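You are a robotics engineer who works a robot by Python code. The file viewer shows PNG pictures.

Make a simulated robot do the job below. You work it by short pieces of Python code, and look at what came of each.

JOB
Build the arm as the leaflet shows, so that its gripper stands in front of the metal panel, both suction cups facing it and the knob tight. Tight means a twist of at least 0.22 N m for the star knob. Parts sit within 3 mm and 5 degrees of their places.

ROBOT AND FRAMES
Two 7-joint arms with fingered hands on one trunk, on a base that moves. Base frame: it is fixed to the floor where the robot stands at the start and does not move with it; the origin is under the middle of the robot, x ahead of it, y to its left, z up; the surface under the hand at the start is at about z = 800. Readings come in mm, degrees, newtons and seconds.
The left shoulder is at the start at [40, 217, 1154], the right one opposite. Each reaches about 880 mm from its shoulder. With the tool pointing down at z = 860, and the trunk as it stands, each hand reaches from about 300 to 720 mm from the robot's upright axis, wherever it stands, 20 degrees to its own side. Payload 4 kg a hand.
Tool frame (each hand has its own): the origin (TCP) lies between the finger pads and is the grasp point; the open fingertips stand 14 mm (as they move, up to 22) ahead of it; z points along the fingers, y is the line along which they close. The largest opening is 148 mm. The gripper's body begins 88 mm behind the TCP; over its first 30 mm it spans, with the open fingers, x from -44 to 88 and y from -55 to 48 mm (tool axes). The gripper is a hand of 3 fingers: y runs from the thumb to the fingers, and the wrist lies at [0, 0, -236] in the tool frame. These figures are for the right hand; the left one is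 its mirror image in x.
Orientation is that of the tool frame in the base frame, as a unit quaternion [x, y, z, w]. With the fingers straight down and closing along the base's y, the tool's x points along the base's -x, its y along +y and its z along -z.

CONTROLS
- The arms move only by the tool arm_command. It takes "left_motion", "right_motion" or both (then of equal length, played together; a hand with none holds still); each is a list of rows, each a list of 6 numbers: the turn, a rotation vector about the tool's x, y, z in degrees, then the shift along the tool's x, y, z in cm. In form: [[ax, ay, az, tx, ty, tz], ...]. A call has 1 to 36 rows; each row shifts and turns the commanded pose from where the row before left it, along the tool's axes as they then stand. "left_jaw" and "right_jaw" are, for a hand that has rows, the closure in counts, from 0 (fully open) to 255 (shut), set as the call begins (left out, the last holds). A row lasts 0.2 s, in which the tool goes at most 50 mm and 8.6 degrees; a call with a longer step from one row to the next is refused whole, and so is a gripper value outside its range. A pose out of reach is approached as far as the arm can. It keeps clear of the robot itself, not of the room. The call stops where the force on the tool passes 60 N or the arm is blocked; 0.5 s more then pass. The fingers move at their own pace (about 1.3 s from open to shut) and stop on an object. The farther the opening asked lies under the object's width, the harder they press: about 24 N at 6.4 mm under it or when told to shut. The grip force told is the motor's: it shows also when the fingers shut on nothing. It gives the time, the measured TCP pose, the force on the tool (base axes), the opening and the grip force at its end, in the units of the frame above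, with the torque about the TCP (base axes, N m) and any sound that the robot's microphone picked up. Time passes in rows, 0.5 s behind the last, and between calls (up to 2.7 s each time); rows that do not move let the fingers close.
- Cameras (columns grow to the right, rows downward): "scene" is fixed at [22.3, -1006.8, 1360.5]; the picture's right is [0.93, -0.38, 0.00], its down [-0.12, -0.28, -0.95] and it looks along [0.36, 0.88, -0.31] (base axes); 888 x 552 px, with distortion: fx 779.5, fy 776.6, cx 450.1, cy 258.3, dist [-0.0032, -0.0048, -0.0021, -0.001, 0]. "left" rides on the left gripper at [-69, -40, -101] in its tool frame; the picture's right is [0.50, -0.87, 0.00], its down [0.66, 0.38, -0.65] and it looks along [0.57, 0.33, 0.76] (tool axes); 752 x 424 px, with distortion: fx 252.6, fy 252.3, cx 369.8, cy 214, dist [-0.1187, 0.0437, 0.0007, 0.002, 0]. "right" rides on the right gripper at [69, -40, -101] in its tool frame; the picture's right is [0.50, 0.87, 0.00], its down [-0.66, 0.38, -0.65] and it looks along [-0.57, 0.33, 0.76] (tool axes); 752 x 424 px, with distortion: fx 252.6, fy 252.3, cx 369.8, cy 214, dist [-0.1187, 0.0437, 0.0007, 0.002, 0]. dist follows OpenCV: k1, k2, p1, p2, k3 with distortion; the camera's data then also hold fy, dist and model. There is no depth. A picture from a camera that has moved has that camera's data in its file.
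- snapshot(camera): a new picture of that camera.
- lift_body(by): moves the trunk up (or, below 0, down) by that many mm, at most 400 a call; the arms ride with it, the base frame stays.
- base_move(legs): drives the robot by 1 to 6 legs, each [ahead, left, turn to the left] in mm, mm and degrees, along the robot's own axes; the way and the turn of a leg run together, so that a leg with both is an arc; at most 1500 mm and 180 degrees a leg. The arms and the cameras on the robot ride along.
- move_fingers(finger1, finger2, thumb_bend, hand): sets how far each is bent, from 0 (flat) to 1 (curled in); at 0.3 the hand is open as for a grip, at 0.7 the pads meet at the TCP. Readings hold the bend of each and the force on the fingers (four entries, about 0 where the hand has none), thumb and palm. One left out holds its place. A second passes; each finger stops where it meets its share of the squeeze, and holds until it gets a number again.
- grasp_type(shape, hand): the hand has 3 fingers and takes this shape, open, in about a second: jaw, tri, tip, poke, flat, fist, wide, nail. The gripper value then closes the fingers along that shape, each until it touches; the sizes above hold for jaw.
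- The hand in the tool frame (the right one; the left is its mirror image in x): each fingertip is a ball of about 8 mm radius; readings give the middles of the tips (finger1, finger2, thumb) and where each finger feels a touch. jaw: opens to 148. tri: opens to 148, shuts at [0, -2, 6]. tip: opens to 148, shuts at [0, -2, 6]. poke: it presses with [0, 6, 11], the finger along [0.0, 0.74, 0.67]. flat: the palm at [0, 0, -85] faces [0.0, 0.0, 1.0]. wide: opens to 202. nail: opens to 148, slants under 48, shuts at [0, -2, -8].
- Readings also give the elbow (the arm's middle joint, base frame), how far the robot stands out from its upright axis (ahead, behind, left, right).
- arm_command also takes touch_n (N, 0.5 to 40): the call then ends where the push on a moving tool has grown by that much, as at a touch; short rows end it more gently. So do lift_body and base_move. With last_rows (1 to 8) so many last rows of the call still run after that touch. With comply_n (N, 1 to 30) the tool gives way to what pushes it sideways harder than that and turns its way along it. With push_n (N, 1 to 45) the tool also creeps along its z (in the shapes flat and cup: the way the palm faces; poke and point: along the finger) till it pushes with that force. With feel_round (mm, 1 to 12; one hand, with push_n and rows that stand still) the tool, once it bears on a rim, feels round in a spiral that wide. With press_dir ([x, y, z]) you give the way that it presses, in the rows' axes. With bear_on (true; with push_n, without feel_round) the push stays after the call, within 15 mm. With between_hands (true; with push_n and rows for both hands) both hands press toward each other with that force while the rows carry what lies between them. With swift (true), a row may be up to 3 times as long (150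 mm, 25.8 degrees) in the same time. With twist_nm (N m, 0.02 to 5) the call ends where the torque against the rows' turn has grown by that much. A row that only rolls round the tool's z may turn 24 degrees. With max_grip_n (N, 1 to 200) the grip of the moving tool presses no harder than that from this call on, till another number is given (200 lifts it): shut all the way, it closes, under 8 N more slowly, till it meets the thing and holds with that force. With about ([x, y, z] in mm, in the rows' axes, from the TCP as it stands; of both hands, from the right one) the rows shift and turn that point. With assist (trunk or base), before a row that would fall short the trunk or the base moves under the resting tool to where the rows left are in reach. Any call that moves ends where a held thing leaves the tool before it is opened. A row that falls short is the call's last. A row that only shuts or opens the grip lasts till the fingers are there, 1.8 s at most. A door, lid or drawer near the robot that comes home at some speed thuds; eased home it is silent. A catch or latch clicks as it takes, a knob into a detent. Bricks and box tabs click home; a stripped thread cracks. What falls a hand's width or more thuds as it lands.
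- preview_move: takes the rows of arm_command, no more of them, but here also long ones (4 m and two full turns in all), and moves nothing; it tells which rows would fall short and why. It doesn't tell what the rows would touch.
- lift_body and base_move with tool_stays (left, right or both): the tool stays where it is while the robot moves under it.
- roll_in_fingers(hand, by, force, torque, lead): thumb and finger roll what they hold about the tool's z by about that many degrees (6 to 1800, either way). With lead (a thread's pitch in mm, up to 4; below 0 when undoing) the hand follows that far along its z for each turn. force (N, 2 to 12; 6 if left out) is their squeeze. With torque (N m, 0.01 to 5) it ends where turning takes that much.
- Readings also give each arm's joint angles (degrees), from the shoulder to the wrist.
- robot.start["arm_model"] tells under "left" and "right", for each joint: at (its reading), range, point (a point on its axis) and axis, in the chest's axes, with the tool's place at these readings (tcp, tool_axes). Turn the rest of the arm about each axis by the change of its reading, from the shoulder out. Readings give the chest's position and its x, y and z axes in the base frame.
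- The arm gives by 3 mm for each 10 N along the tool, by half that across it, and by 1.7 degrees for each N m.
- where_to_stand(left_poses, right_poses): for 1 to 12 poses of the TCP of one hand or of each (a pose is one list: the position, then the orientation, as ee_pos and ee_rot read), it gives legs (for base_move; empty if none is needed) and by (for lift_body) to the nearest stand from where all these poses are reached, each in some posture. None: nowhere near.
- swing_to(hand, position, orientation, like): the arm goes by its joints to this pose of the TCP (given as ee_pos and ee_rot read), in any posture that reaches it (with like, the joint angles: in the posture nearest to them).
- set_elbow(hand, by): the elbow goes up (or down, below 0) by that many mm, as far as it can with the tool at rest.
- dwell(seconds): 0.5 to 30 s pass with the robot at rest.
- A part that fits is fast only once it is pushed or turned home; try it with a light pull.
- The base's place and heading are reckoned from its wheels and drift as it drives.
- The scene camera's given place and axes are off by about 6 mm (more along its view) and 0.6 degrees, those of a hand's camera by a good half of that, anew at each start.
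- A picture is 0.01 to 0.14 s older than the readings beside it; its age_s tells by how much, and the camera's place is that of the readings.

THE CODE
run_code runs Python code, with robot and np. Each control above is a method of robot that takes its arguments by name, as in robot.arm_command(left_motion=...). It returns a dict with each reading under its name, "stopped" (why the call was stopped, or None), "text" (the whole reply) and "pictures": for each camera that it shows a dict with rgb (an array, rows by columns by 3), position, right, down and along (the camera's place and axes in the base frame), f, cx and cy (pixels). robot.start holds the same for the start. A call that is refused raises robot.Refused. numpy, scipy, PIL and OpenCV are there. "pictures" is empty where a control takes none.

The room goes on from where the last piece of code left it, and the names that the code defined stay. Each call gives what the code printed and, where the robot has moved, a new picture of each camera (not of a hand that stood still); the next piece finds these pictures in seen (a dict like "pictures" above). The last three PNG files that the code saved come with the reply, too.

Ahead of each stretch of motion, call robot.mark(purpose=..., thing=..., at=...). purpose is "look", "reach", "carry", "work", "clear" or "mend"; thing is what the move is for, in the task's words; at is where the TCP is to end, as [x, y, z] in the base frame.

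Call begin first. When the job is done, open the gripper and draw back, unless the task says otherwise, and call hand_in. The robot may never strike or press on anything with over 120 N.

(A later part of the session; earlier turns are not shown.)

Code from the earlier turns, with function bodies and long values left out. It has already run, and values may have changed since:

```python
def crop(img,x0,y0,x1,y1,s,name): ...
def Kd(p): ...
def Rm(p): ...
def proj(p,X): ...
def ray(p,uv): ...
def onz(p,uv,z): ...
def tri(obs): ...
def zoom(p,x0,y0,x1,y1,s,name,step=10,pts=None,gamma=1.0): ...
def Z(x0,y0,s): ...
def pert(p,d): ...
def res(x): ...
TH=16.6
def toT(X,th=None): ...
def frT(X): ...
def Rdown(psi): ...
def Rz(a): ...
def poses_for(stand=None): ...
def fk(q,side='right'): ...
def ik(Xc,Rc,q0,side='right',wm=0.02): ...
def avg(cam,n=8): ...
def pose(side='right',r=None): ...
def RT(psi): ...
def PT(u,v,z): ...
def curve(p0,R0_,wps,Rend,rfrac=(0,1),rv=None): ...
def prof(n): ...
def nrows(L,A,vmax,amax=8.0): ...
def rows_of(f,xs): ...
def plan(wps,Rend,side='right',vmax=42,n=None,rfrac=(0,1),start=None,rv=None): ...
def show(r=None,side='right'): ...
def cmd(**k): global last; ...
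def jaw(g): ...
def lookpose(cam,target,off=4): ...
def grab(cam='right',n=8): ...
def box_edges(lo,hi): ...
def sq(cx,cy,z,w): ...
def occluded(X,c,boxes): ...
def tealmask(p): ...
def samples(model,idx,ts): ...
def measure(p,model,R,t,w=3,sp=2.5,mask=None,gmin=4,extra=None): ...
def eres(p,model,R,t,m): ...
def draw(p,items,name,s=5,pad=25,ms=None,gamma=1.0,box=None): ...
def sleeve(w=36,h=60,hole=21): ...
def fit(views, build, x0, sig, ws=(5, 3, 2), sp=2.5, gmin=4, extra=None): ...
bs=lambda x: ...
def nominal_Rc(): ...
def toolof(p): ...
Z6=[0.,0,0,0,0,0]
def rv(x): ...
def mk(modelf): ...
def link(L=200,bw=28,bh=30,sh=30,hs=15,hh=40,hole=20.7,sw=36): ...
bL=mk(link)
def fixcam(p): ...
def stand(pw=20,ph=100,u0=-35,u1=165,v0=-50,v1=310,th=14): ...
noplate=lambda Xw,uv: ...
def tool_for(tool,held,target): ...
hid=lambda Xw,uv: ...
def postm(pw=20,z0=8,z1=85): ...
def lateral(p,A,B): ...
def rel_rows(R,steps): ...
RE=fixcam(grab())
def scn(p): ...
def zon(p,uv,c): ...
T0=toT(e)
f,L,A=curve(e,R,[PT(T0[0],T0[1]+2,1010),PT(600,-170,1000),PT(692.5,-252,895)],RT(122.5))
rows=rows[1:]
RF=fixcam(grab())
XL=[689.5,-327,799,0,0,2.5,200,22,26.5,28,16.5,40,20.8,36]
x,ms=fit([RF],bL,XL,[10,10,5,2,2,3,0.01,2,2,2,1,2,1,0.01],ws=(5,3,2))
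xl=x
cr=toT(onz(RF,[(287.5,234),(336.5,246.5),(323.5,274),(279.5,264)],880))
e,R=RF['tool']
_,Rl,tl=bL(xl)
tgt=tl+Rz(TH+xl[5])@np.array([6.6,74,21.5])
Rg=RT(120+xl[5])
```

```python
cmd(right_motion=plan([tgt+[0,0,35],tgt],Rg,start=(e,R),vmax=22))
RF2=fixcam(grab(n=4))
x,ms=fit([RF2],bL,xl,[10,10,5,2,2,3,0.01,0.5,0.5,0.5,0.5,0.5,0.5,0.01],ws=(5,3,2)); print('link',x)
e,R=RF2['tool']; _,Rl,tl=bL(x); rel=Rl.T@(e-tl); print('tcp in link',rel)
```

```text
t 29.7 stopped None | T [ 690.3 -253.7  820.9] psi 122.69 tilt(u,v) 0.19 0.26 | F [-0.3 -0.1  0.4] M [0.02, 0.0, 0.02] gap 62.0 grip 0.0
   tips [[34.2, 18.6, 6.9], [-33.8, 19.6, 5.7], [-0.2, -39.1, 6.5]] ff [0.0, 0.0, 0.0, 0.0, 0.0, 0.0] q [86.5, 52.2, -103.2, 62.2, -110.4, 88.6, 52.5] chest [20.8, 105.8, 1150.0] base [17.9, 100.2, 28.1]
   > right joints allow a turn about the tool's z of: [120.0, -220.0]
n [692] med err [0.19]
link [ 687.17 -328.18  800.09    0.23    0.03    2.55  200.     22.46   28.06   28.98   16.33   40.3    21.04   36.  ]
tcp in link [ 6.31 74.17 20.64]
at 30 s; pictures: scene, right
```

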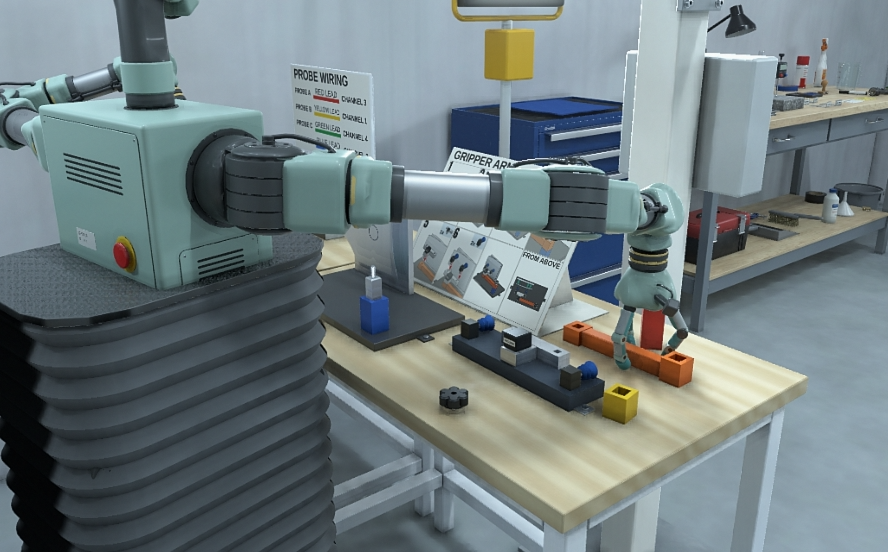

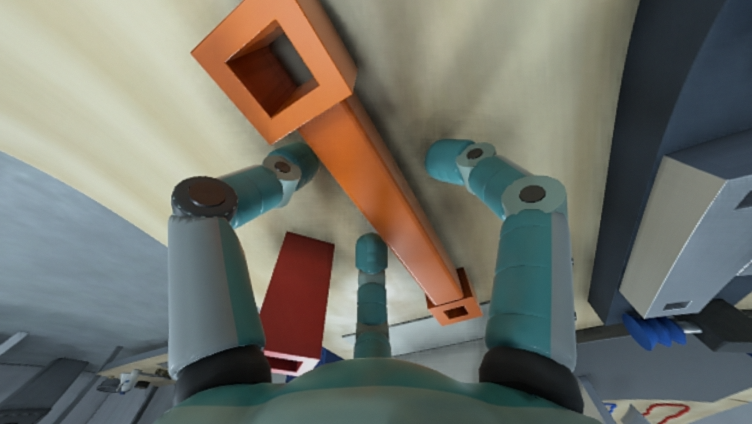

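```python
cmd(right_motion=[Z6]*3,right_jaw=255)
```

```text
t 31.9 stopped None | T [ 690.4 -253.6  821. ] psi 122.58 tilt(u,v) 0.32 0.16 | F [ 0.3 -0.1  0.3] M [-0.0, 0.02, -0.03] gap 31.1 grip 0.1
   tips [[23.3, 13.1, 6.9], [-16.1, 5.9, 7.3], [0.7, -27.7, 5.7]] ff [1.9, 2.6, 0.0, 0.1, 0.0, 0.0] q [86.5, 52.2, -103.2, 62.2, -110.4, 88.6, 52.5] chest [20.9, 106.0, 1150.0] base [17.9, 100.2, 28.1]
   > right_touch: [[17.5, 9.9, 7.5], [-10.3, 8.9, 6.4], -]
   > right joints allow a turn about the tool's z of: [120.0, -220.0]
at 32 s; pictures: scene, right
```

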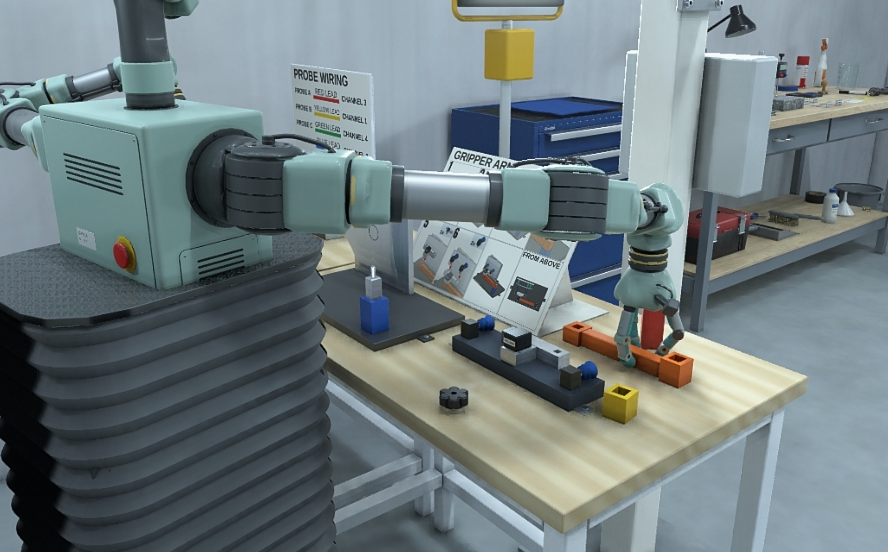

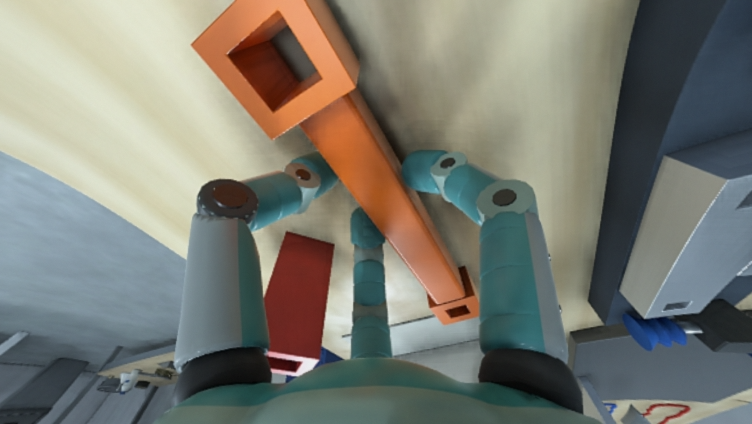

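```python
last=robot.dwell(seconds=1.0); show()
```

```text
t 33.7 stopped None | T [ 690.5 -255.7  820.5] psi 122.58 tilt(u,v) 0.32 0.16 | F [-0.5  0.4 -0.2] M [0.0, -0.03, -0.03] gap 25.8 grip 23.7
   tips [[21.6, 13.0, 4.6], [-5.3, -7.6, 2.4], [0.4, -14.5, 0.5]] ff [24.6, 30.2, 0.0, 0.0, 0.0, 0.1] q [86.4, 52.2, -103.2, 62.2, -110.4, 88.5, 52.6] chest [21.2, 105.7, 1150.0] base [17.9, 100.2, 28.1]
   > right_touch: [[18.8, 9.9, 5.0], [-2.9, -5.4, 2.6], -]
at 34 s; pictures: scene, right
```

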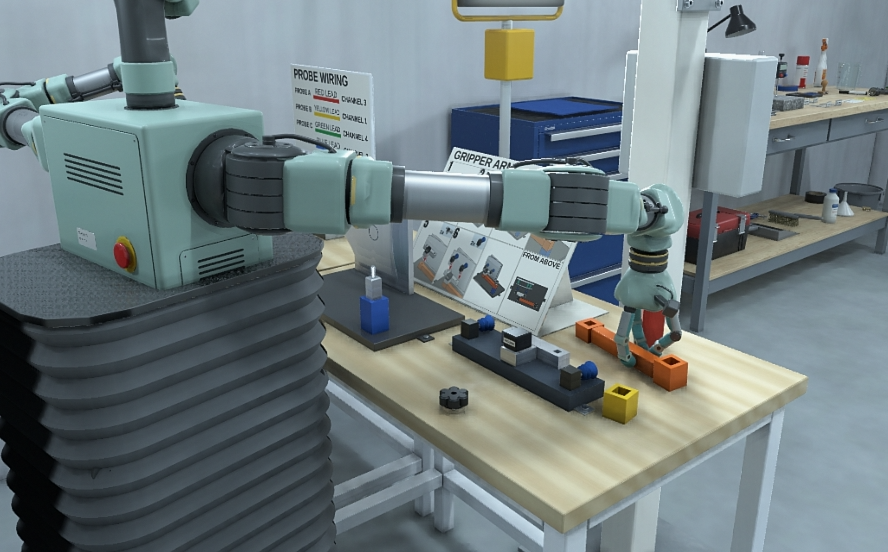

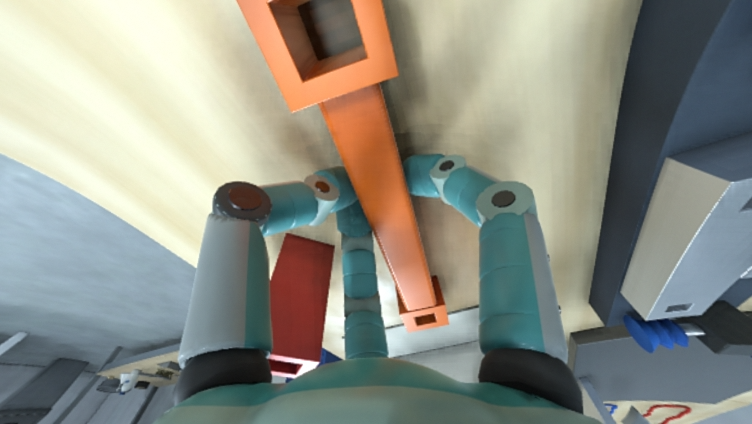

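```python
print(last['right_bend'])
robot.mark(purpose='mend',thing='orange link',at=[float(a) for a in pose()[0]])
last=robot.move_fingers(finger2=0.57,thumb_bend=0.57,hand='right'); show(); print(last['right_bend'])
```

```text
[0.61, 0.73, 0.62]
t 34.8 stopped None | T [ 690.6 -255.2  821.8] psi 122.58 tilt(u,v) 0.32 0.16 | F [ 1.  -0.1  0.8] M [0.03, 0.02, 0.0] gap 37.6 grip 0.8
   tips [[20.7, 13.8, 6.5], [-20.5, 4.5, 2.3], [0.1, -34.2, 5.9]] ff [0.8, 1.1, 0.0, 0.0, 0.0, 0.0] q [86.5, 52.2, -103.2, 62.2, -110.4, 88.6, 52.5] chest [20.9, 105.8, 1150.0] base [17.9, 100.2, 28.1]
   > right_touch: [[16.8, 9.2, 5.9], [-16.2, 9.9, 2.8], -]
[0.61, 0.64, 0.56]
at 35 s; pictures: scene, right
```

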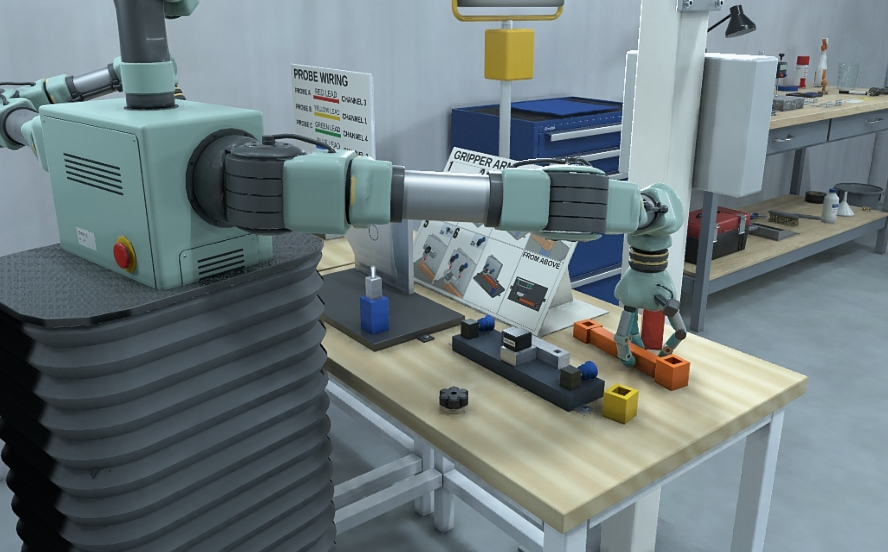

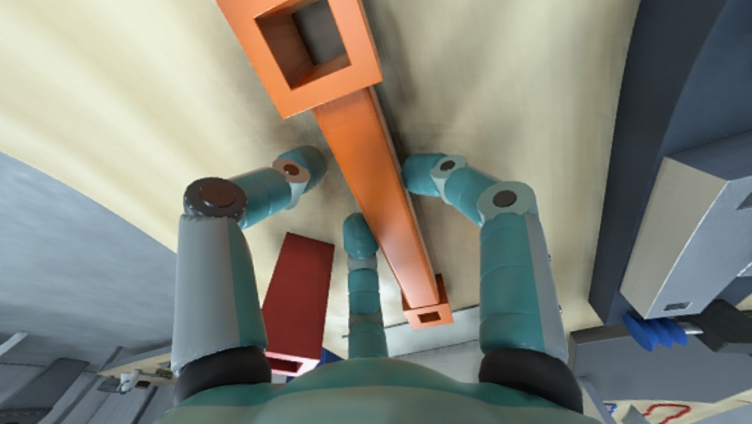

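```python
last=robot.dwell(seconds=0.5); show(); print(last['right_bend'])
RF3=fixcam(grab(n=4))
x,ms=fit([RF3],bL,np.r_[675,-327,800,0,0,-10,xl[6:]],[10,10,5,2,2,8,0.01,0.5,0.5,0.5,0.5,0.5,0.5,0.01],ws=(12,8,5,3,2)); print('link',x); draw(RF3,[bL(x)],'a.png',s=5,ms=ms,pad=80)
e,R=RF3['tool']; _,Rl,tl=bL(x); rel=Rl.T@(e-tl); print('tcp in link',rel)
print([np.round(Rl.T@(e+R@np.array(t)-tl),1) for t in last['right_fingertips']])
```

```text
t 35.3 stopped None | T [ 690.5 -255.1  821.7] psi 122.58 tilt(u,v) 0.32 0.16 | F [ 0.6 -0.1 -0.1] M [0.04, 0.05, -0.08] gap 37.6 grip 0.8
   tips [[20.7, 13.8, 6.5], [-22.1, 5.2, 3.5], [0.1, -34.2, 5.9]] ff [0.8, 1.2, 0.1, 0.0, 0.1, 0.1] q [86.5, 52.2, -103.2, 62.2, -110.4, 88.6, 52.5] chest [20.9, 105.8, 1150.0] base [17.9, 100.2, 28.1]
   > right_touch: [[16.4, 9.6, 5.4], [-16.8, 9.6, 2.7], -]
[0.61, 0.64, 0.56]
n [595] med err [0.2]
link [ 675.34 -330.53  797.82    0.47   -0.83   -7.56  200.     24.36   26.5    29.95   16.25   41.98   21.11   36.  ]
a.png origin 132 0 scale 2
tcp in link [ 6.17 78.06 21.87]
[array([-18.6,  75.2,  15.6]), array([19.6, 96.3, 18.1]), array([28.1, 51.8, 15.9])]
at 35 s; pictures: scene, a.png
```

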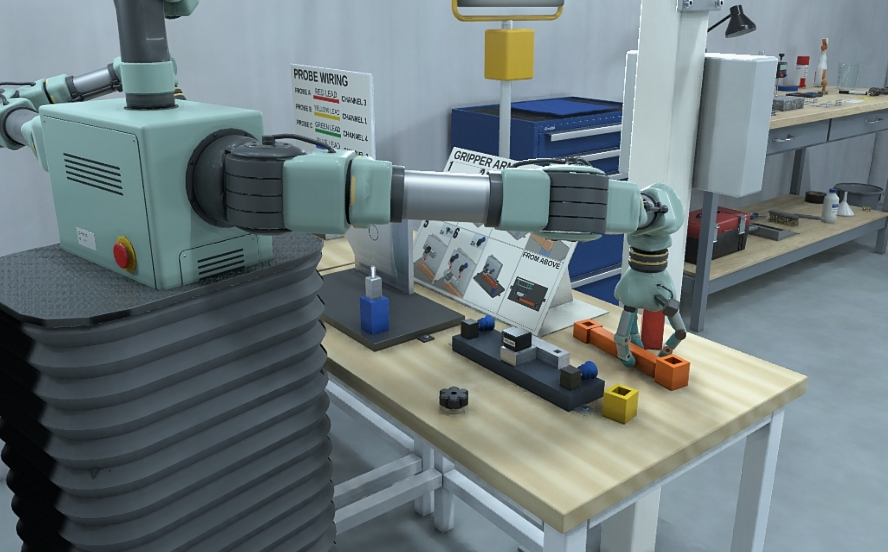

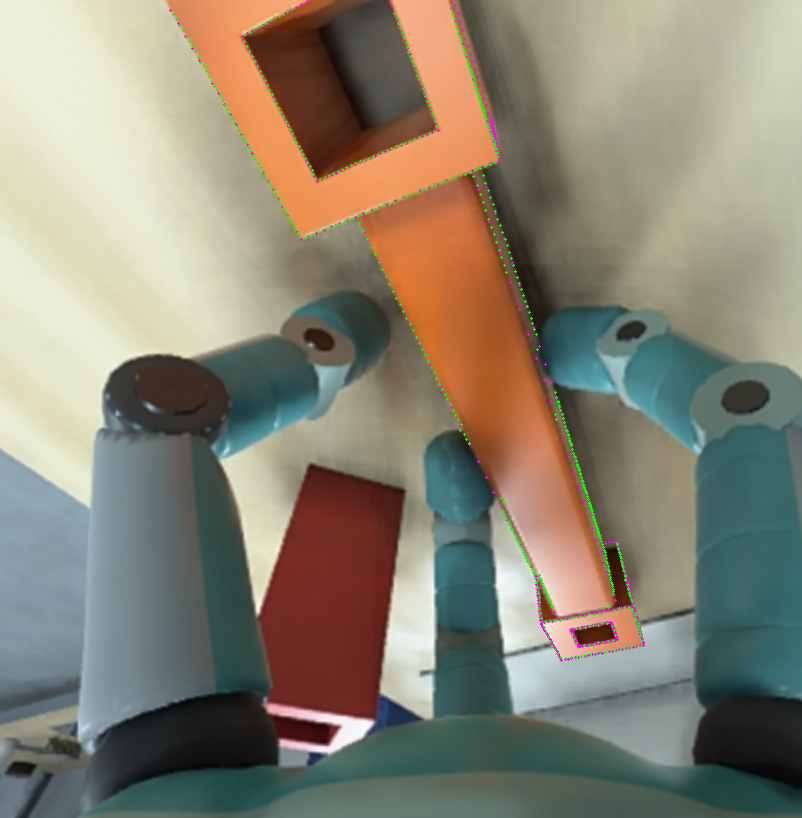

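```python
last=robot.move_fingers(finger1=0.8,thumb_bend=0.6,hand='right'); show(); print(last['right_bend'])
last=robot.dwell(seconds=0.8); show(); print(last['right_bend'])
RF3=fixcam(grab(n=4))
x,ms=fit([RF3],bL,np.r_[x[:6],xl[6:]],[10,10,5,2,2,8,0.01,0.5,0.5,0.5,0.5,0.5,0.5,0.01],ws=(12,8,5,3,2)); print('link',x); draw(RF3,[bL(x)],'a.png',s=5,ms=ms,pad=80)
e,R=RF3['tool']; _,Rl,tl=bL(x); rel=Rl.T@(e-tl); print('tcp in link',rel)
print([np.round(Rl.T@(e+R@np.array(t)-tl),1) for t in last['right_fingertips']])
```

```text
t 36.4 stopped None | T [ 690.2 -255.1  821.9] psi 122.69 tilt(u,v) 0.19 0.26 | F [-0.2 -0.4  0.1] M [0.07, -0.01, 0.0] gap 25.9 grip 1.7
   tips [[16.8, 10.8, 7.6], [-33.3, 7.9, 6.7], [0.1, -27.2, 5.5]] ff [2.5, 0.0, 0.0, 0.0, 1.4, 0.0] q [86.5, 52.2, -103.2, 62.2, -110.4, 88.6, 52.4] chest [20.6, 105.7, 1150.0] base [17.8, 100.2, 28.1]
   > right_touch: [[12.4, 6.6, 8.1], -, [4.5, -22.5, 6.1]]
[0.63, 0.57, 0.6]
t 37.2 stopped None | T [ 690.2 -255.   821.9] psi 122.69 tilt(u,v) 0.19 0.26 | F [-1.7 -0.  -0.6] M [0.04, 0.01, 0.02] gap 25.9 grip 2.5
   tips [[16.8, 10.8, 7.6], [-32.2, 7.7, 6.0], [0.2, -26.0, 5.7]] ff [2.5, 0.0, 0.1, 0.0, 1.6, 0.1] q [86.5, 52.2, -103.2, 62.2, -110.3, 88.6, 52.4] chest [20.6, 105.7, 1150.0] base [17.9, 100.2, 28.1]
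   > right_touch: [[13.2, 7.3, 7.9], -, [5.2, -21.9, 5.8]]
[0.63, 0.57, 0.6]
n [466] med err [0.23]
link [ 678.95 -332.98  802.91   -1.28   -3.83   -6.92  200.     24.2    27.13   29.87   16.37   41.52   19.88   36.  ]
a.png origin 113 0 scale 2
tcp in link [ 3.03 78.4  18.48]
[array([-17.2,  76.1,  12.1]), array([ 22.5, 105. ,  11.7]), array([19.1, 58.4, 11.4])]
at 37 s; pictures: scene, right, a.png
```

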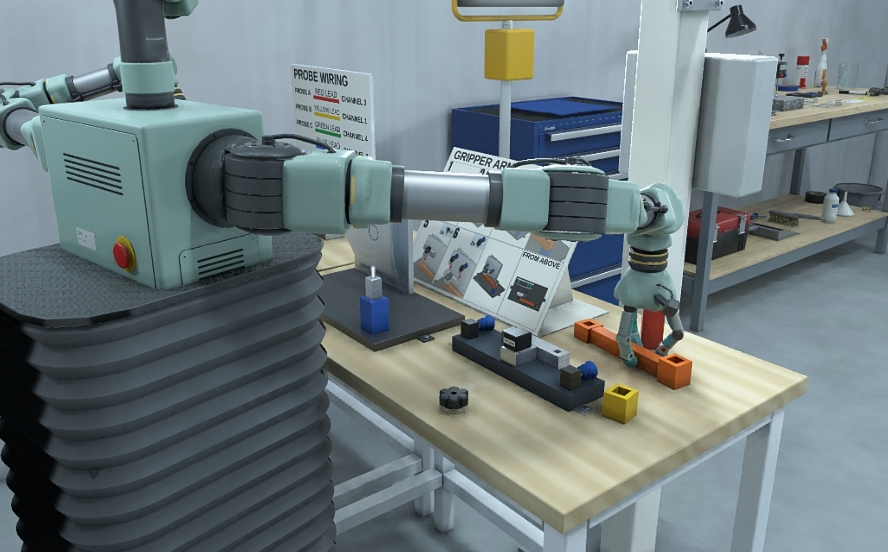

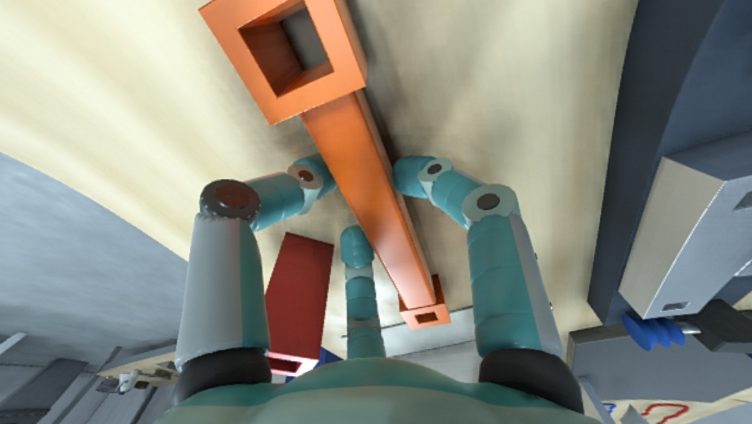

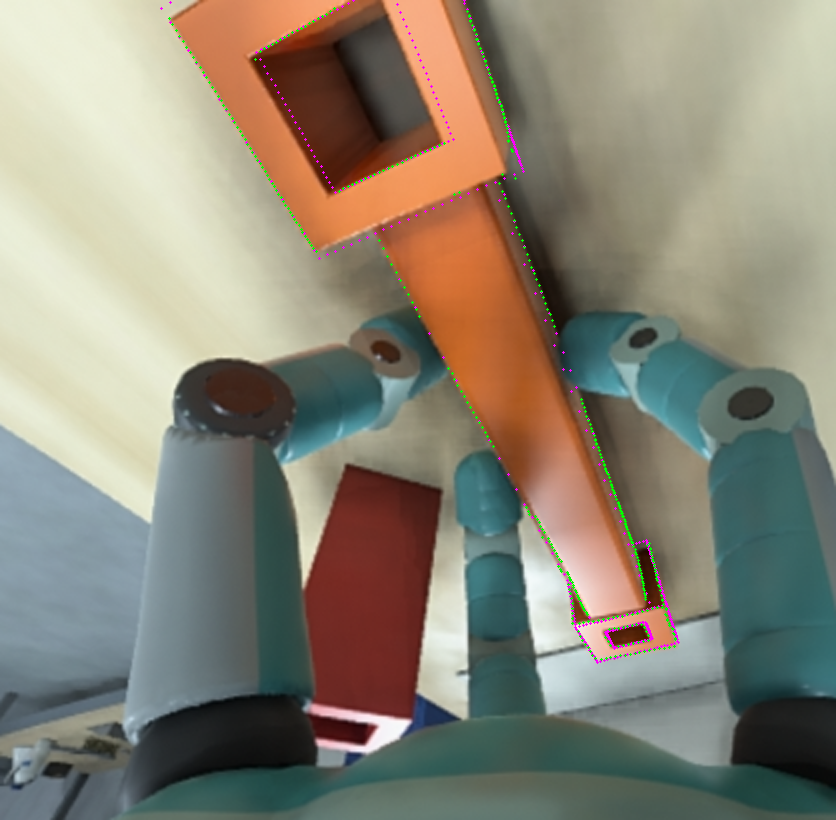

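```python
cmd(right_motion=[Z6],right_jaw=jaw(66))
RF4=fixcam(grab(n=4))
def fitlink(p,x0,ws=(8,5,3,2),flat=False):
    s=0.3 if flat else 8
    return fit([p],bL,np.r_[x0[:6],LD_],[10,10,10,s,s,8]+[0.01]*8,ws=ws)
LD_=np.array([200,23,28,28.3,16.5,40,21,36])
def link(L=200,bw=28,bh=30,sh=30,hs=15,hh=40,hole=20.7,sw=36):
    B=[((-18,-18,0),(18,18,hh)),((-bw/2,18,0),(bw/2,L-sw/2,bh)),((-sw/2,L-sw/2,0),(sw/2,L+sw/2,sh))]
    E=box_edges(*B[0])+box_edges(*B[2])+sq(0,0,hh,hole)+sq(0,L,sh,hs)
    return dict(B=B,E=E)
bL=mk(link)
c=toT(onz(RF4,[(298,56)],840)); print(c)
x,ms=fitlink(RF4,[681,-331,800,0.2,0,-5.5],flat=True); print(x); draw(RF4,[bL(x)],'a.png',s=5,ms=ms,pad=40); xl=x
```

```text
t 38.8 stopped None | T [ 690.7 -255.   821.7] psi 122.58 tilt(u,v) 0.32 0.16 | F [ 0.7  0.2 -0.1] M [-0.02, -0.02, -0.01] gap 66.7 grip 0.1
   tips [[35.0, 21.4, 6.4], [-36.3, 20.7, 6.4], [0.7, -41.2, 6.3]] ff [0.1, 0.9, 0.1, 0.1, 0.0, 0.1] q [86.5, 52.2, -103.2, 62.2, -110.4, 88.6, 52.5] chest [21.0, 105.9, 1150.0] base [17.9, 100.2, 28.1]
   > right_touch: [-, [-31.3, 24.8, 5.7], -]
   > right joints allow a turn about the tool's z of: [120.0, -220.0]
[ 677.76 -330.08  840.  ]
n [383] med err [0.16]
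[ 677.89 -332.83  800.86    0.37   -0.1    -6.53  200.     23.     28.     28.3    16.5    40.     21.     36.  ]
a.png origin 160 0 scale 2
at 39 s; pictures: scene, right, a.png
```

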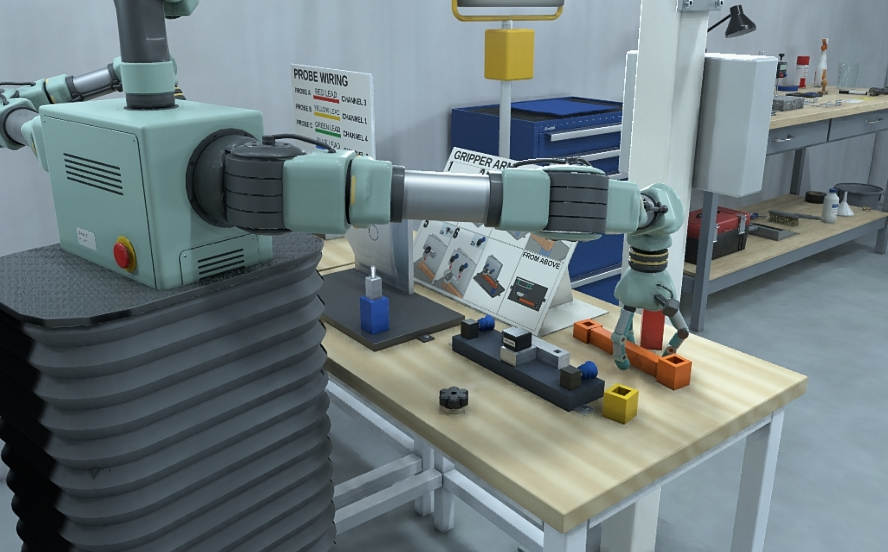

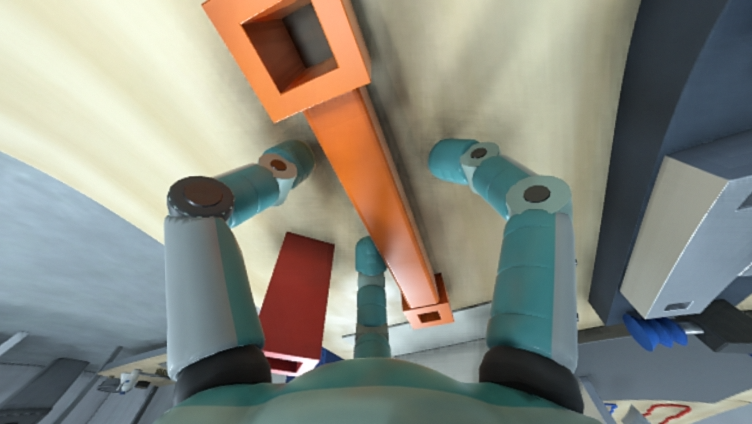

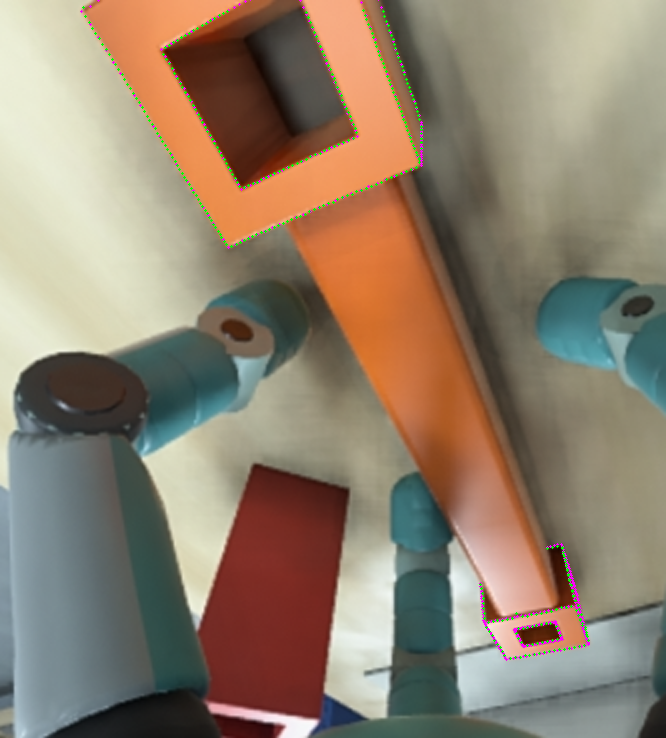

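```python
e,R=RF4['tool']; _,Rl,tl=bL(xl); Ry=Rz(TH+xl[5])
tgt=tl+Ry@np.array([0,24.5,21.5]); Rg=RT(90+xl[5]); print(toT(tgt))
up=np.array([0,0,1.])
robot.mark(purpose='mend',thing='orange link',at=[float(a) for a in tgt])
w=[e+62*up,tgt+62*up,tgt]
f,L,A=curve(e,R,w,Rg,rfrac=(0.38,0.75)); xs_=prof(16)
rows=rows_of(f,xs_)
print(np.round([np.r_[toT(f(x)[0]),np.degrees(np.arctan2(f(x)[1][1,1],f(x)[1][0,1]))-TH] for x in xs_]))
print(np.abs(np.array(rows)).max(0))
```

```text
[ 680.68 -308.49  822.36]
[[ 691. -256.  821.  123.]
 [ 691. -256.  826.  123.]
 [ 691. -256.  835.  123.]
 [ 691. -256.  846.  123.]
 [ 691. -256.  857.  123.]
 [ 690. -257.  869.  123.]
 [ 689. -264.  878.  123.]
 [ 687. -273.  883.  116.]
 [ 685. -284.  884.  108.]
 [ 683. -295.  882.  100.]
 [ 682. -304.  875.   93.]
 [ 681. -308.  864.   85.]
 [ 681. -308.  853.   83.]
 [ 681. -308.  842.   83.]
 [ 681. -308.  832.   83.]
 [ 681. -308.  826.   83.]
 [ 681. -308.  822.   83.]]
[0.02 0.07 7.6  0.69 0.97 1.13]
at 39 s; pictures: none, as the robot has not moved
```

```python
cmd(right_motion=rows,right_jaw=jaw(102))
RF5=fixcam(grab(n=4))
x,ms=fitlink(RF5,xl,flat=True); print(x); draw(RF5,[bL(x)],'a.png',s=5,ms=ms,pad=40); xl=x
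e,R=RF5['tool']; _,Rl,tl=bL(x); rel=Rl.T@(e-tl); print('tcp in link',rel)
print([np.round(Rl.T@(e+R@np.array(t)-tl),1) for t in last['right_fingertips']])
```

```text
t 42.5 stopped None | T [ 680.  -307.5  824.5] psi 83.61 tilt(u,v) -0.16 -0.20 | F [0.2 0.3 0.3] M [0.02, -0.04, -0.02] gap 101.9 grip 0.2
   tips [[50.9, 29.5, 5.3], [-50.2, 29.7, 6.4], [0.3, -58.4, 6.1]] ff [0.0, 0.0, 0.0, 0.1, 0.0, 0.0] q [85.0, 56.2, -100.0, 59.5, -112.3, 91.1, 84.0] chest [20.8, 105.6, 1150.0] base [17.8, 100.2, 28.1]
   > right joints allow a turn about the tool's z of: [90.0, -250.0]
n [248] med err [0.2]
[ 677.45 -331.86  800.88    0.34    0.02   -6.25  200.     23.     28.     28.3    16.5    40.     21.     36.  ]
a.png origin 235 77 scale 3
tcp in link [ 1.01 24.66 23.13]
[array([-49.8,  54.3,  17.6]), array([51.3, 54.1, 16.4]), array([  0.5, -33.8,  17.5])]
at 42 s; pictures: scene, right, a.png
```

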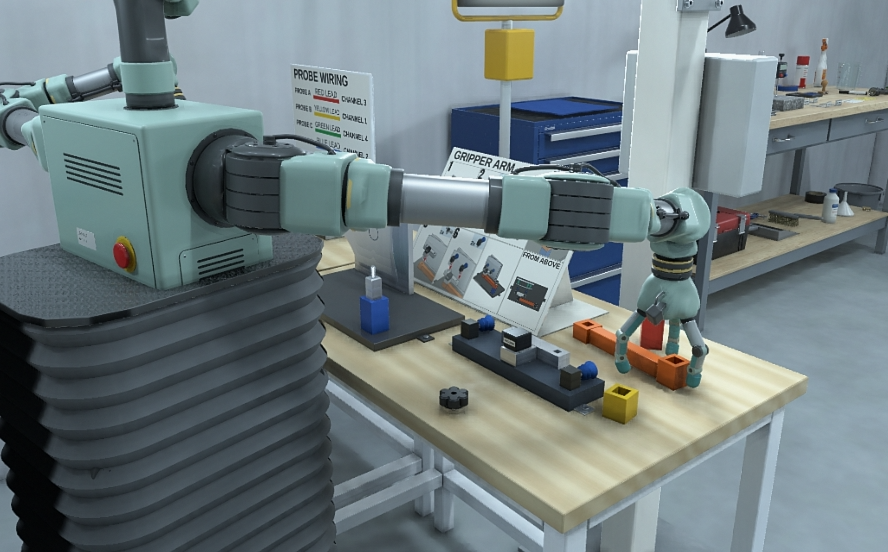

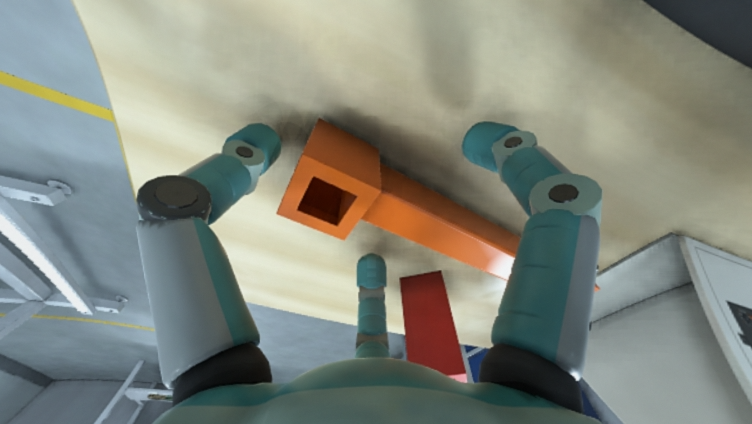

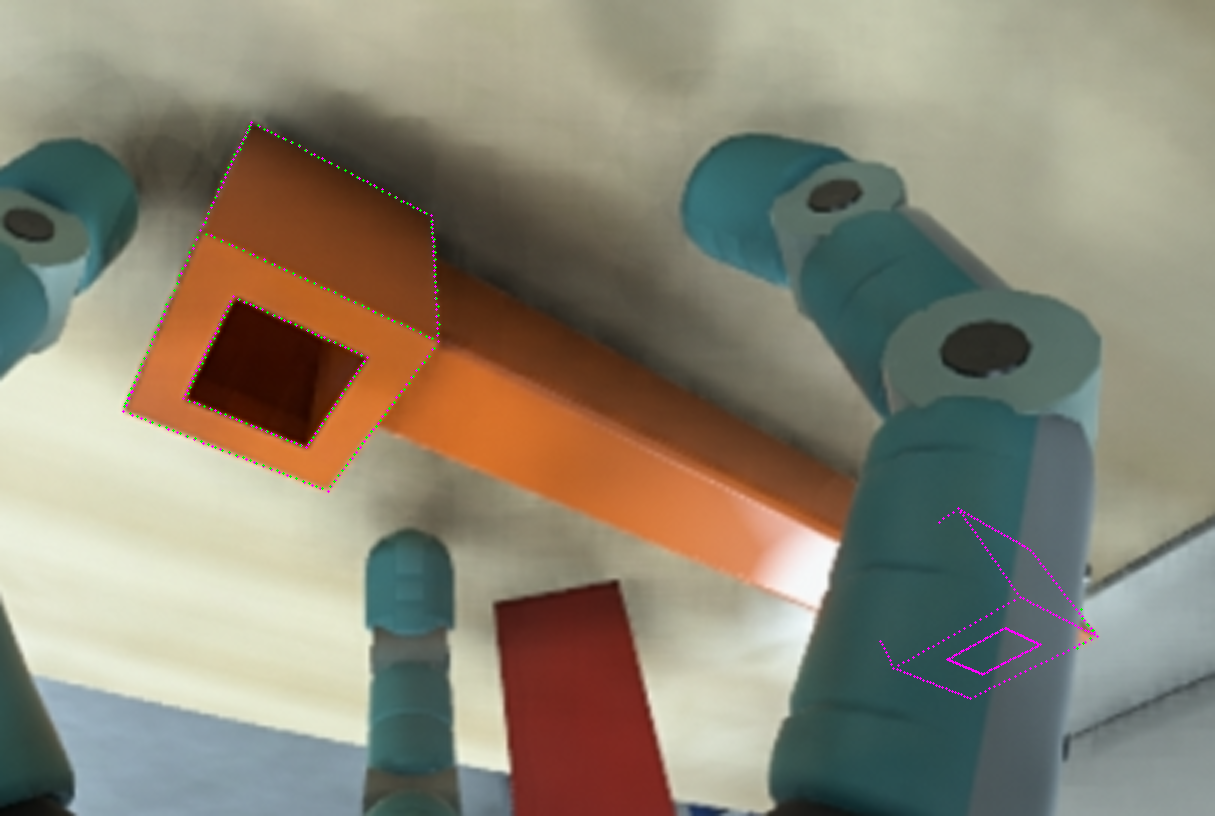

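```python
cmd(right_motion=[[0,0,0,0.07,0,0.25]]+[Z6]*11,right_jaw=255)
RF6=fixcam(grab(n=4))
x,ms=fitlink(RF6,xl); print(x); draw(RF6,[bL(x)],'a.png',s=5,ms=ms,pad=40); xl=x
e,R=RF6['tool']; _,Rl,tl=bL(x); rel=Rl.T@(e-tl); print('tcp in link',rel)
print([np.round(Rl.T@(e+R@np.array(t)-tl),1) for t in last['right_fingertips']])
```

```text
t 45.4 stopped None | T [ 679.  -306.8  820.5] psi 83.61 tilt(u,v) -0.16 -0.20 | F [-0.3  0.1  0.3] M [0.0, -0.03, -0.01] gap 54.0 grip 0.1
   tips [[17.7, 9.6, 6.4], [-19.8, 11.4, 6.0], [0.0, -49.1, 5.4]] ff [0.8, 0.6, 0.0, 0.1, 0.3, 0.0] q [84.5, 56.2, -99.9, 59.5, -112.2, 90.7, 84.2] chest [20.8, 105.6, 1150.0] base [17.8, 100.2, 28.1]
   > right_touch: [[11.7, 10.1, 6.1], [-13.4, 10.5, 6.2], -]
   > right joints allow a turn about the tool's z of: [90.0, -250.0]
n [354] med err [0.19]
[ 676.16 -331.67  801.43    0.26    0.06   -6.24  200.     23.     28.     28.3    16.5    40.     21.     36.  ]
a.png origin 233 80 scale 3
tcp in link [ 0.45 24.39 19.57]
[array([-17.2,  34. ,  13.1]), array([20.3, 35.7, 13.5]), array([  0.3, -24.8,  14.6])]
at 45 s; pictures: scene, right, a.png
```

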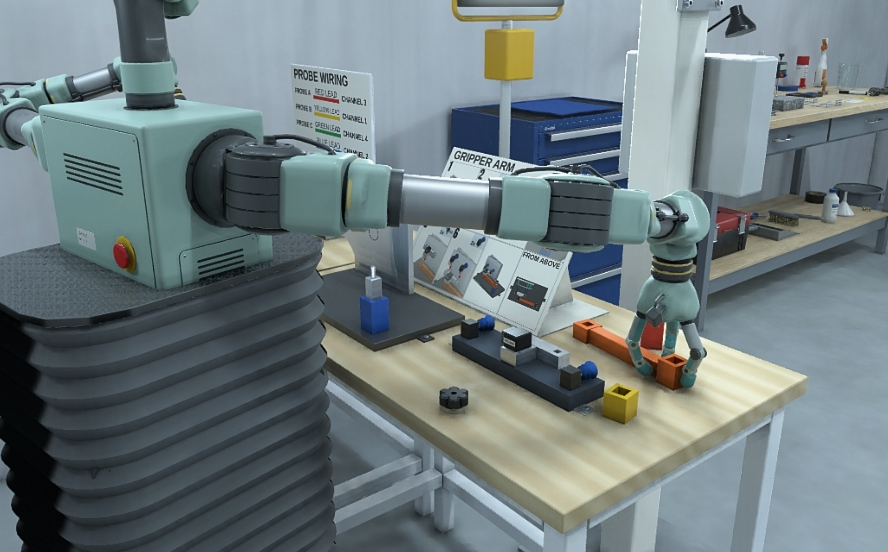

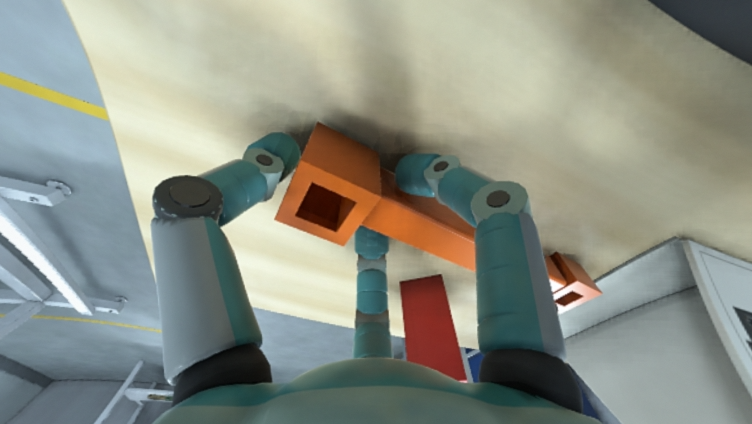

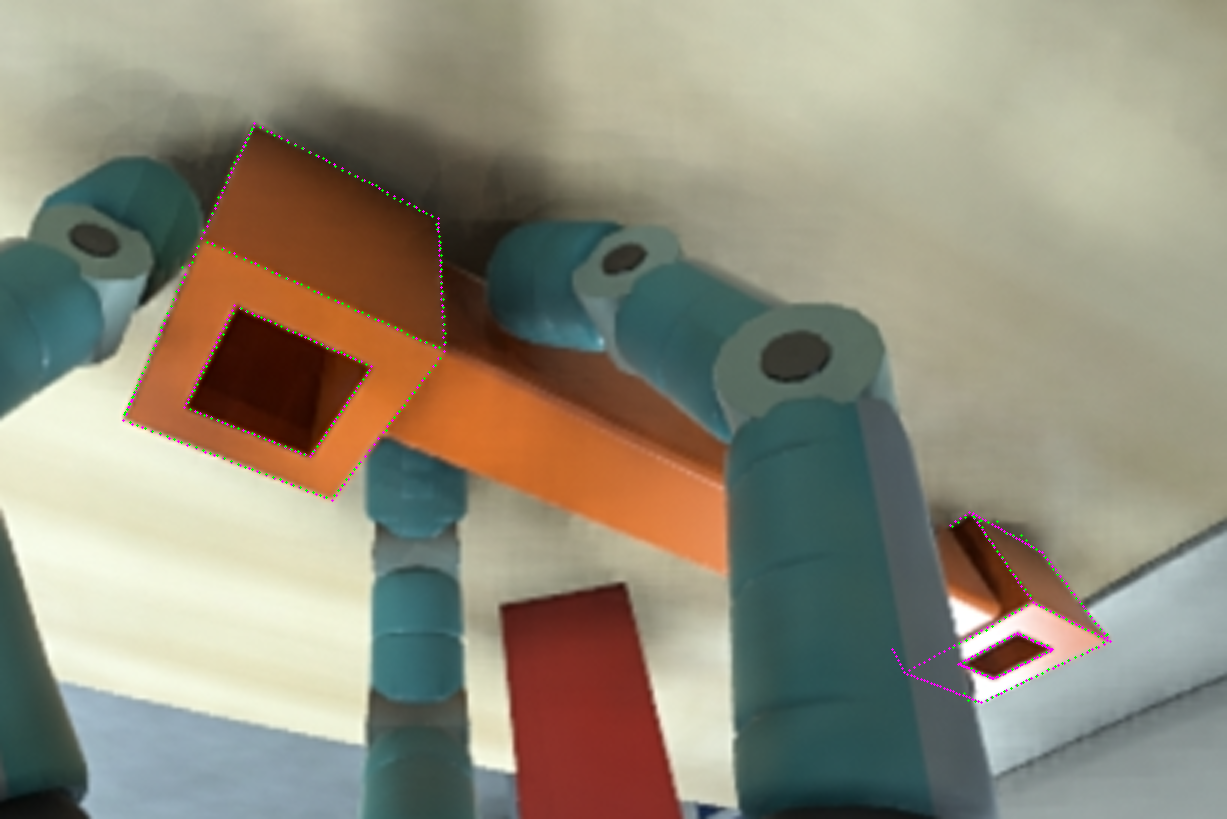

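```python
last=robot.dwell(seconds=1.0); show()
RF6=fixcam(grab(n=4))
x,ms=fitlink(RF6,xl); print(x); xl=x
e,R=RF6['tool']; _,Rl,tl=bL(x); rel=Rl.T@(e-tl); print('tcp in link',rel)
print([np.round(Rl.T@(e+R@np.array(t)-tl),1) for t in last['right_fingertips']])
```

```text
t 46.4 stopped None | T [ 679.7 -307.6  820.8] psi 83.61 tilt(u,v) -0.18 -0.31 | F [ 0.6  0.  -0.8] M [-0.02, -0.01, -0.02] gap 46.9 grip 23.9
   tips [[15.9, 7.3, 5.1], [-18.1, 7.6, 3.4], [-0.5, -41.3, 5.3]] ff [19.5, 19.1, 0.1, 0.1, 16.0, 0.1] q [84.5, 56.2, -99.9, 59.5, -112.2, 90.6, 84.2] chest [21.1, 105.5, 1150.0] base [17.9, 100.2, 28.1]
   > right_touch: [[11.1, 6.5, 4.6], [-12.7, 7.6, 5.2], [0.1, -36.9, 5.3]]
n [258] med err [0.25]
[ 678.19 -330.93  801.83   -0.27    0.11   -5.84  200.     23.     28.     28.3    16.5    40.     21.     36.  ]
tcp in link [ 0.33 23.76 19.16]
[array([-15.5,  31.2,  14.1]), array([18.5, 31.2, 15.8]), array([  0.4, -17.5,  13.8])]
at 46 s; pictures: scene, right
```

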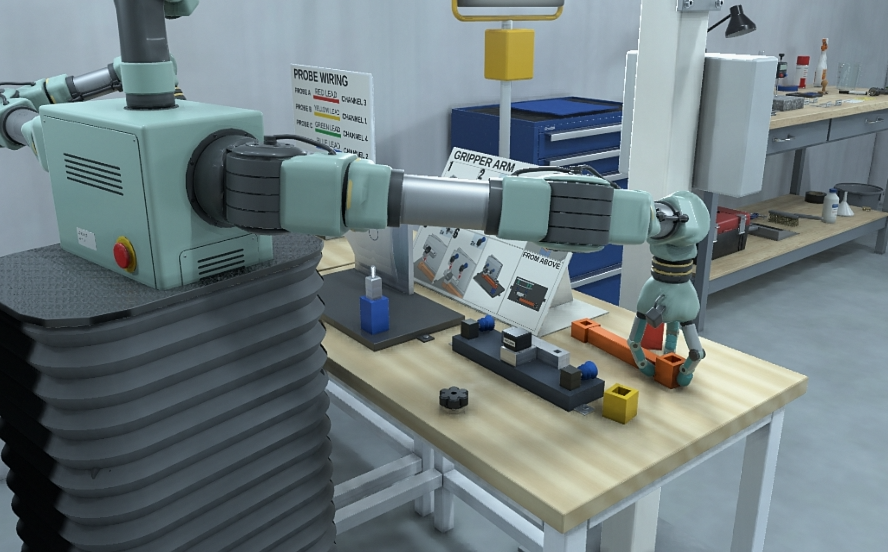

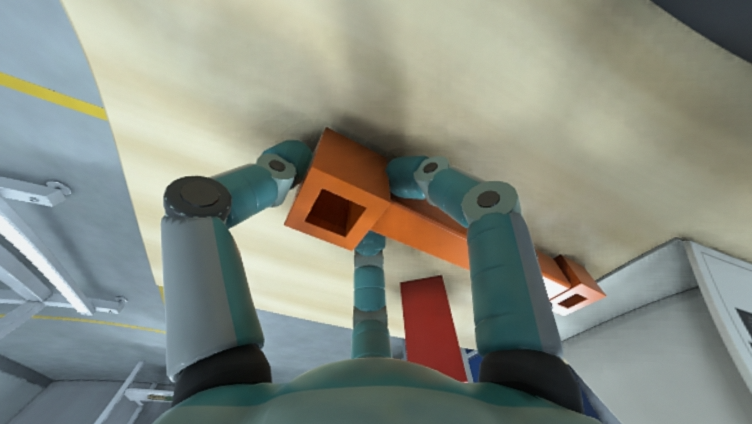

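```python
def held0(p,toolpos,yaw,tilt=(0,0)):
    e,R=p['tool']; return [*toT(e+R@np.array(toolpos,float)),*tilt,yaw]
x,ms=fitlink(RF6,held0(RF6,[-0.5,-18.9,19.2],-5.8)); print(x)
e,R=RF6['tool']
robot.mark(purpose='carry',thing='orange link',at=[float(a) for a in PT(410.5,120.5,895)])
cmd(right_motion=plan([e+[0,0,70],PT(660,-300,935)],R,start=(e,R),vmax=25))
RG=fixcam(grab(n=4))
x,ms=fitlink(RG,held0(RG,[-0.5,-18.9,19.2],-5.8,(-2,0))); print(x); draw(RG,[bL(x)],'a.png',s=5,ms=ms,pad=40); xl=x
```

```text
n [356] med err [0.17]
[ 678.63 -326.43  801.93    0.35   -0.02   -6.17  200.     23.     28.     28.3    16.5    40.     21.     36.  ]
t 48.2 stopped None | T [ 657.6 -298.9  934.7] psi 83.04 tilt(u,v) -0.32 -0.40 | F [-0.3 -0.3 -2.7] M [-0.22, -0.01, 0.0] gap 45.6 grip 24.1
   tips [[16.2, 8.7, 6.1], [-16.9, 9.7, 4.6], [-0.5, -39.0, 4.1]] ff [23.0, 22.4, 0.1, 0.0, 13.9, 0.1] q [100.2, 61.2, -103.7, 71.4, -117.5, 105.5, 84.6] chest [20.8, 104.4, 1155.0] base [17.8, 100.2, 28.1]
   > right_touch: [[11.1, 9.2, 5.1], [-12.7, 10.1, 4.8], [0.4, -33.4, 4.9]]
   > right joints allow a turn about the tool's z of: [90.0, -260.0]
n [345] med err [0.18]
[ 656.88 -316.9   915.54   -3.98   -0.35   -6.39  200.     23.     28.     28.3    16.5    40.     21.     36.  ]
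a.png origin 251 89 scale 3
at 48 s; pictures: scene, right, a.png
```

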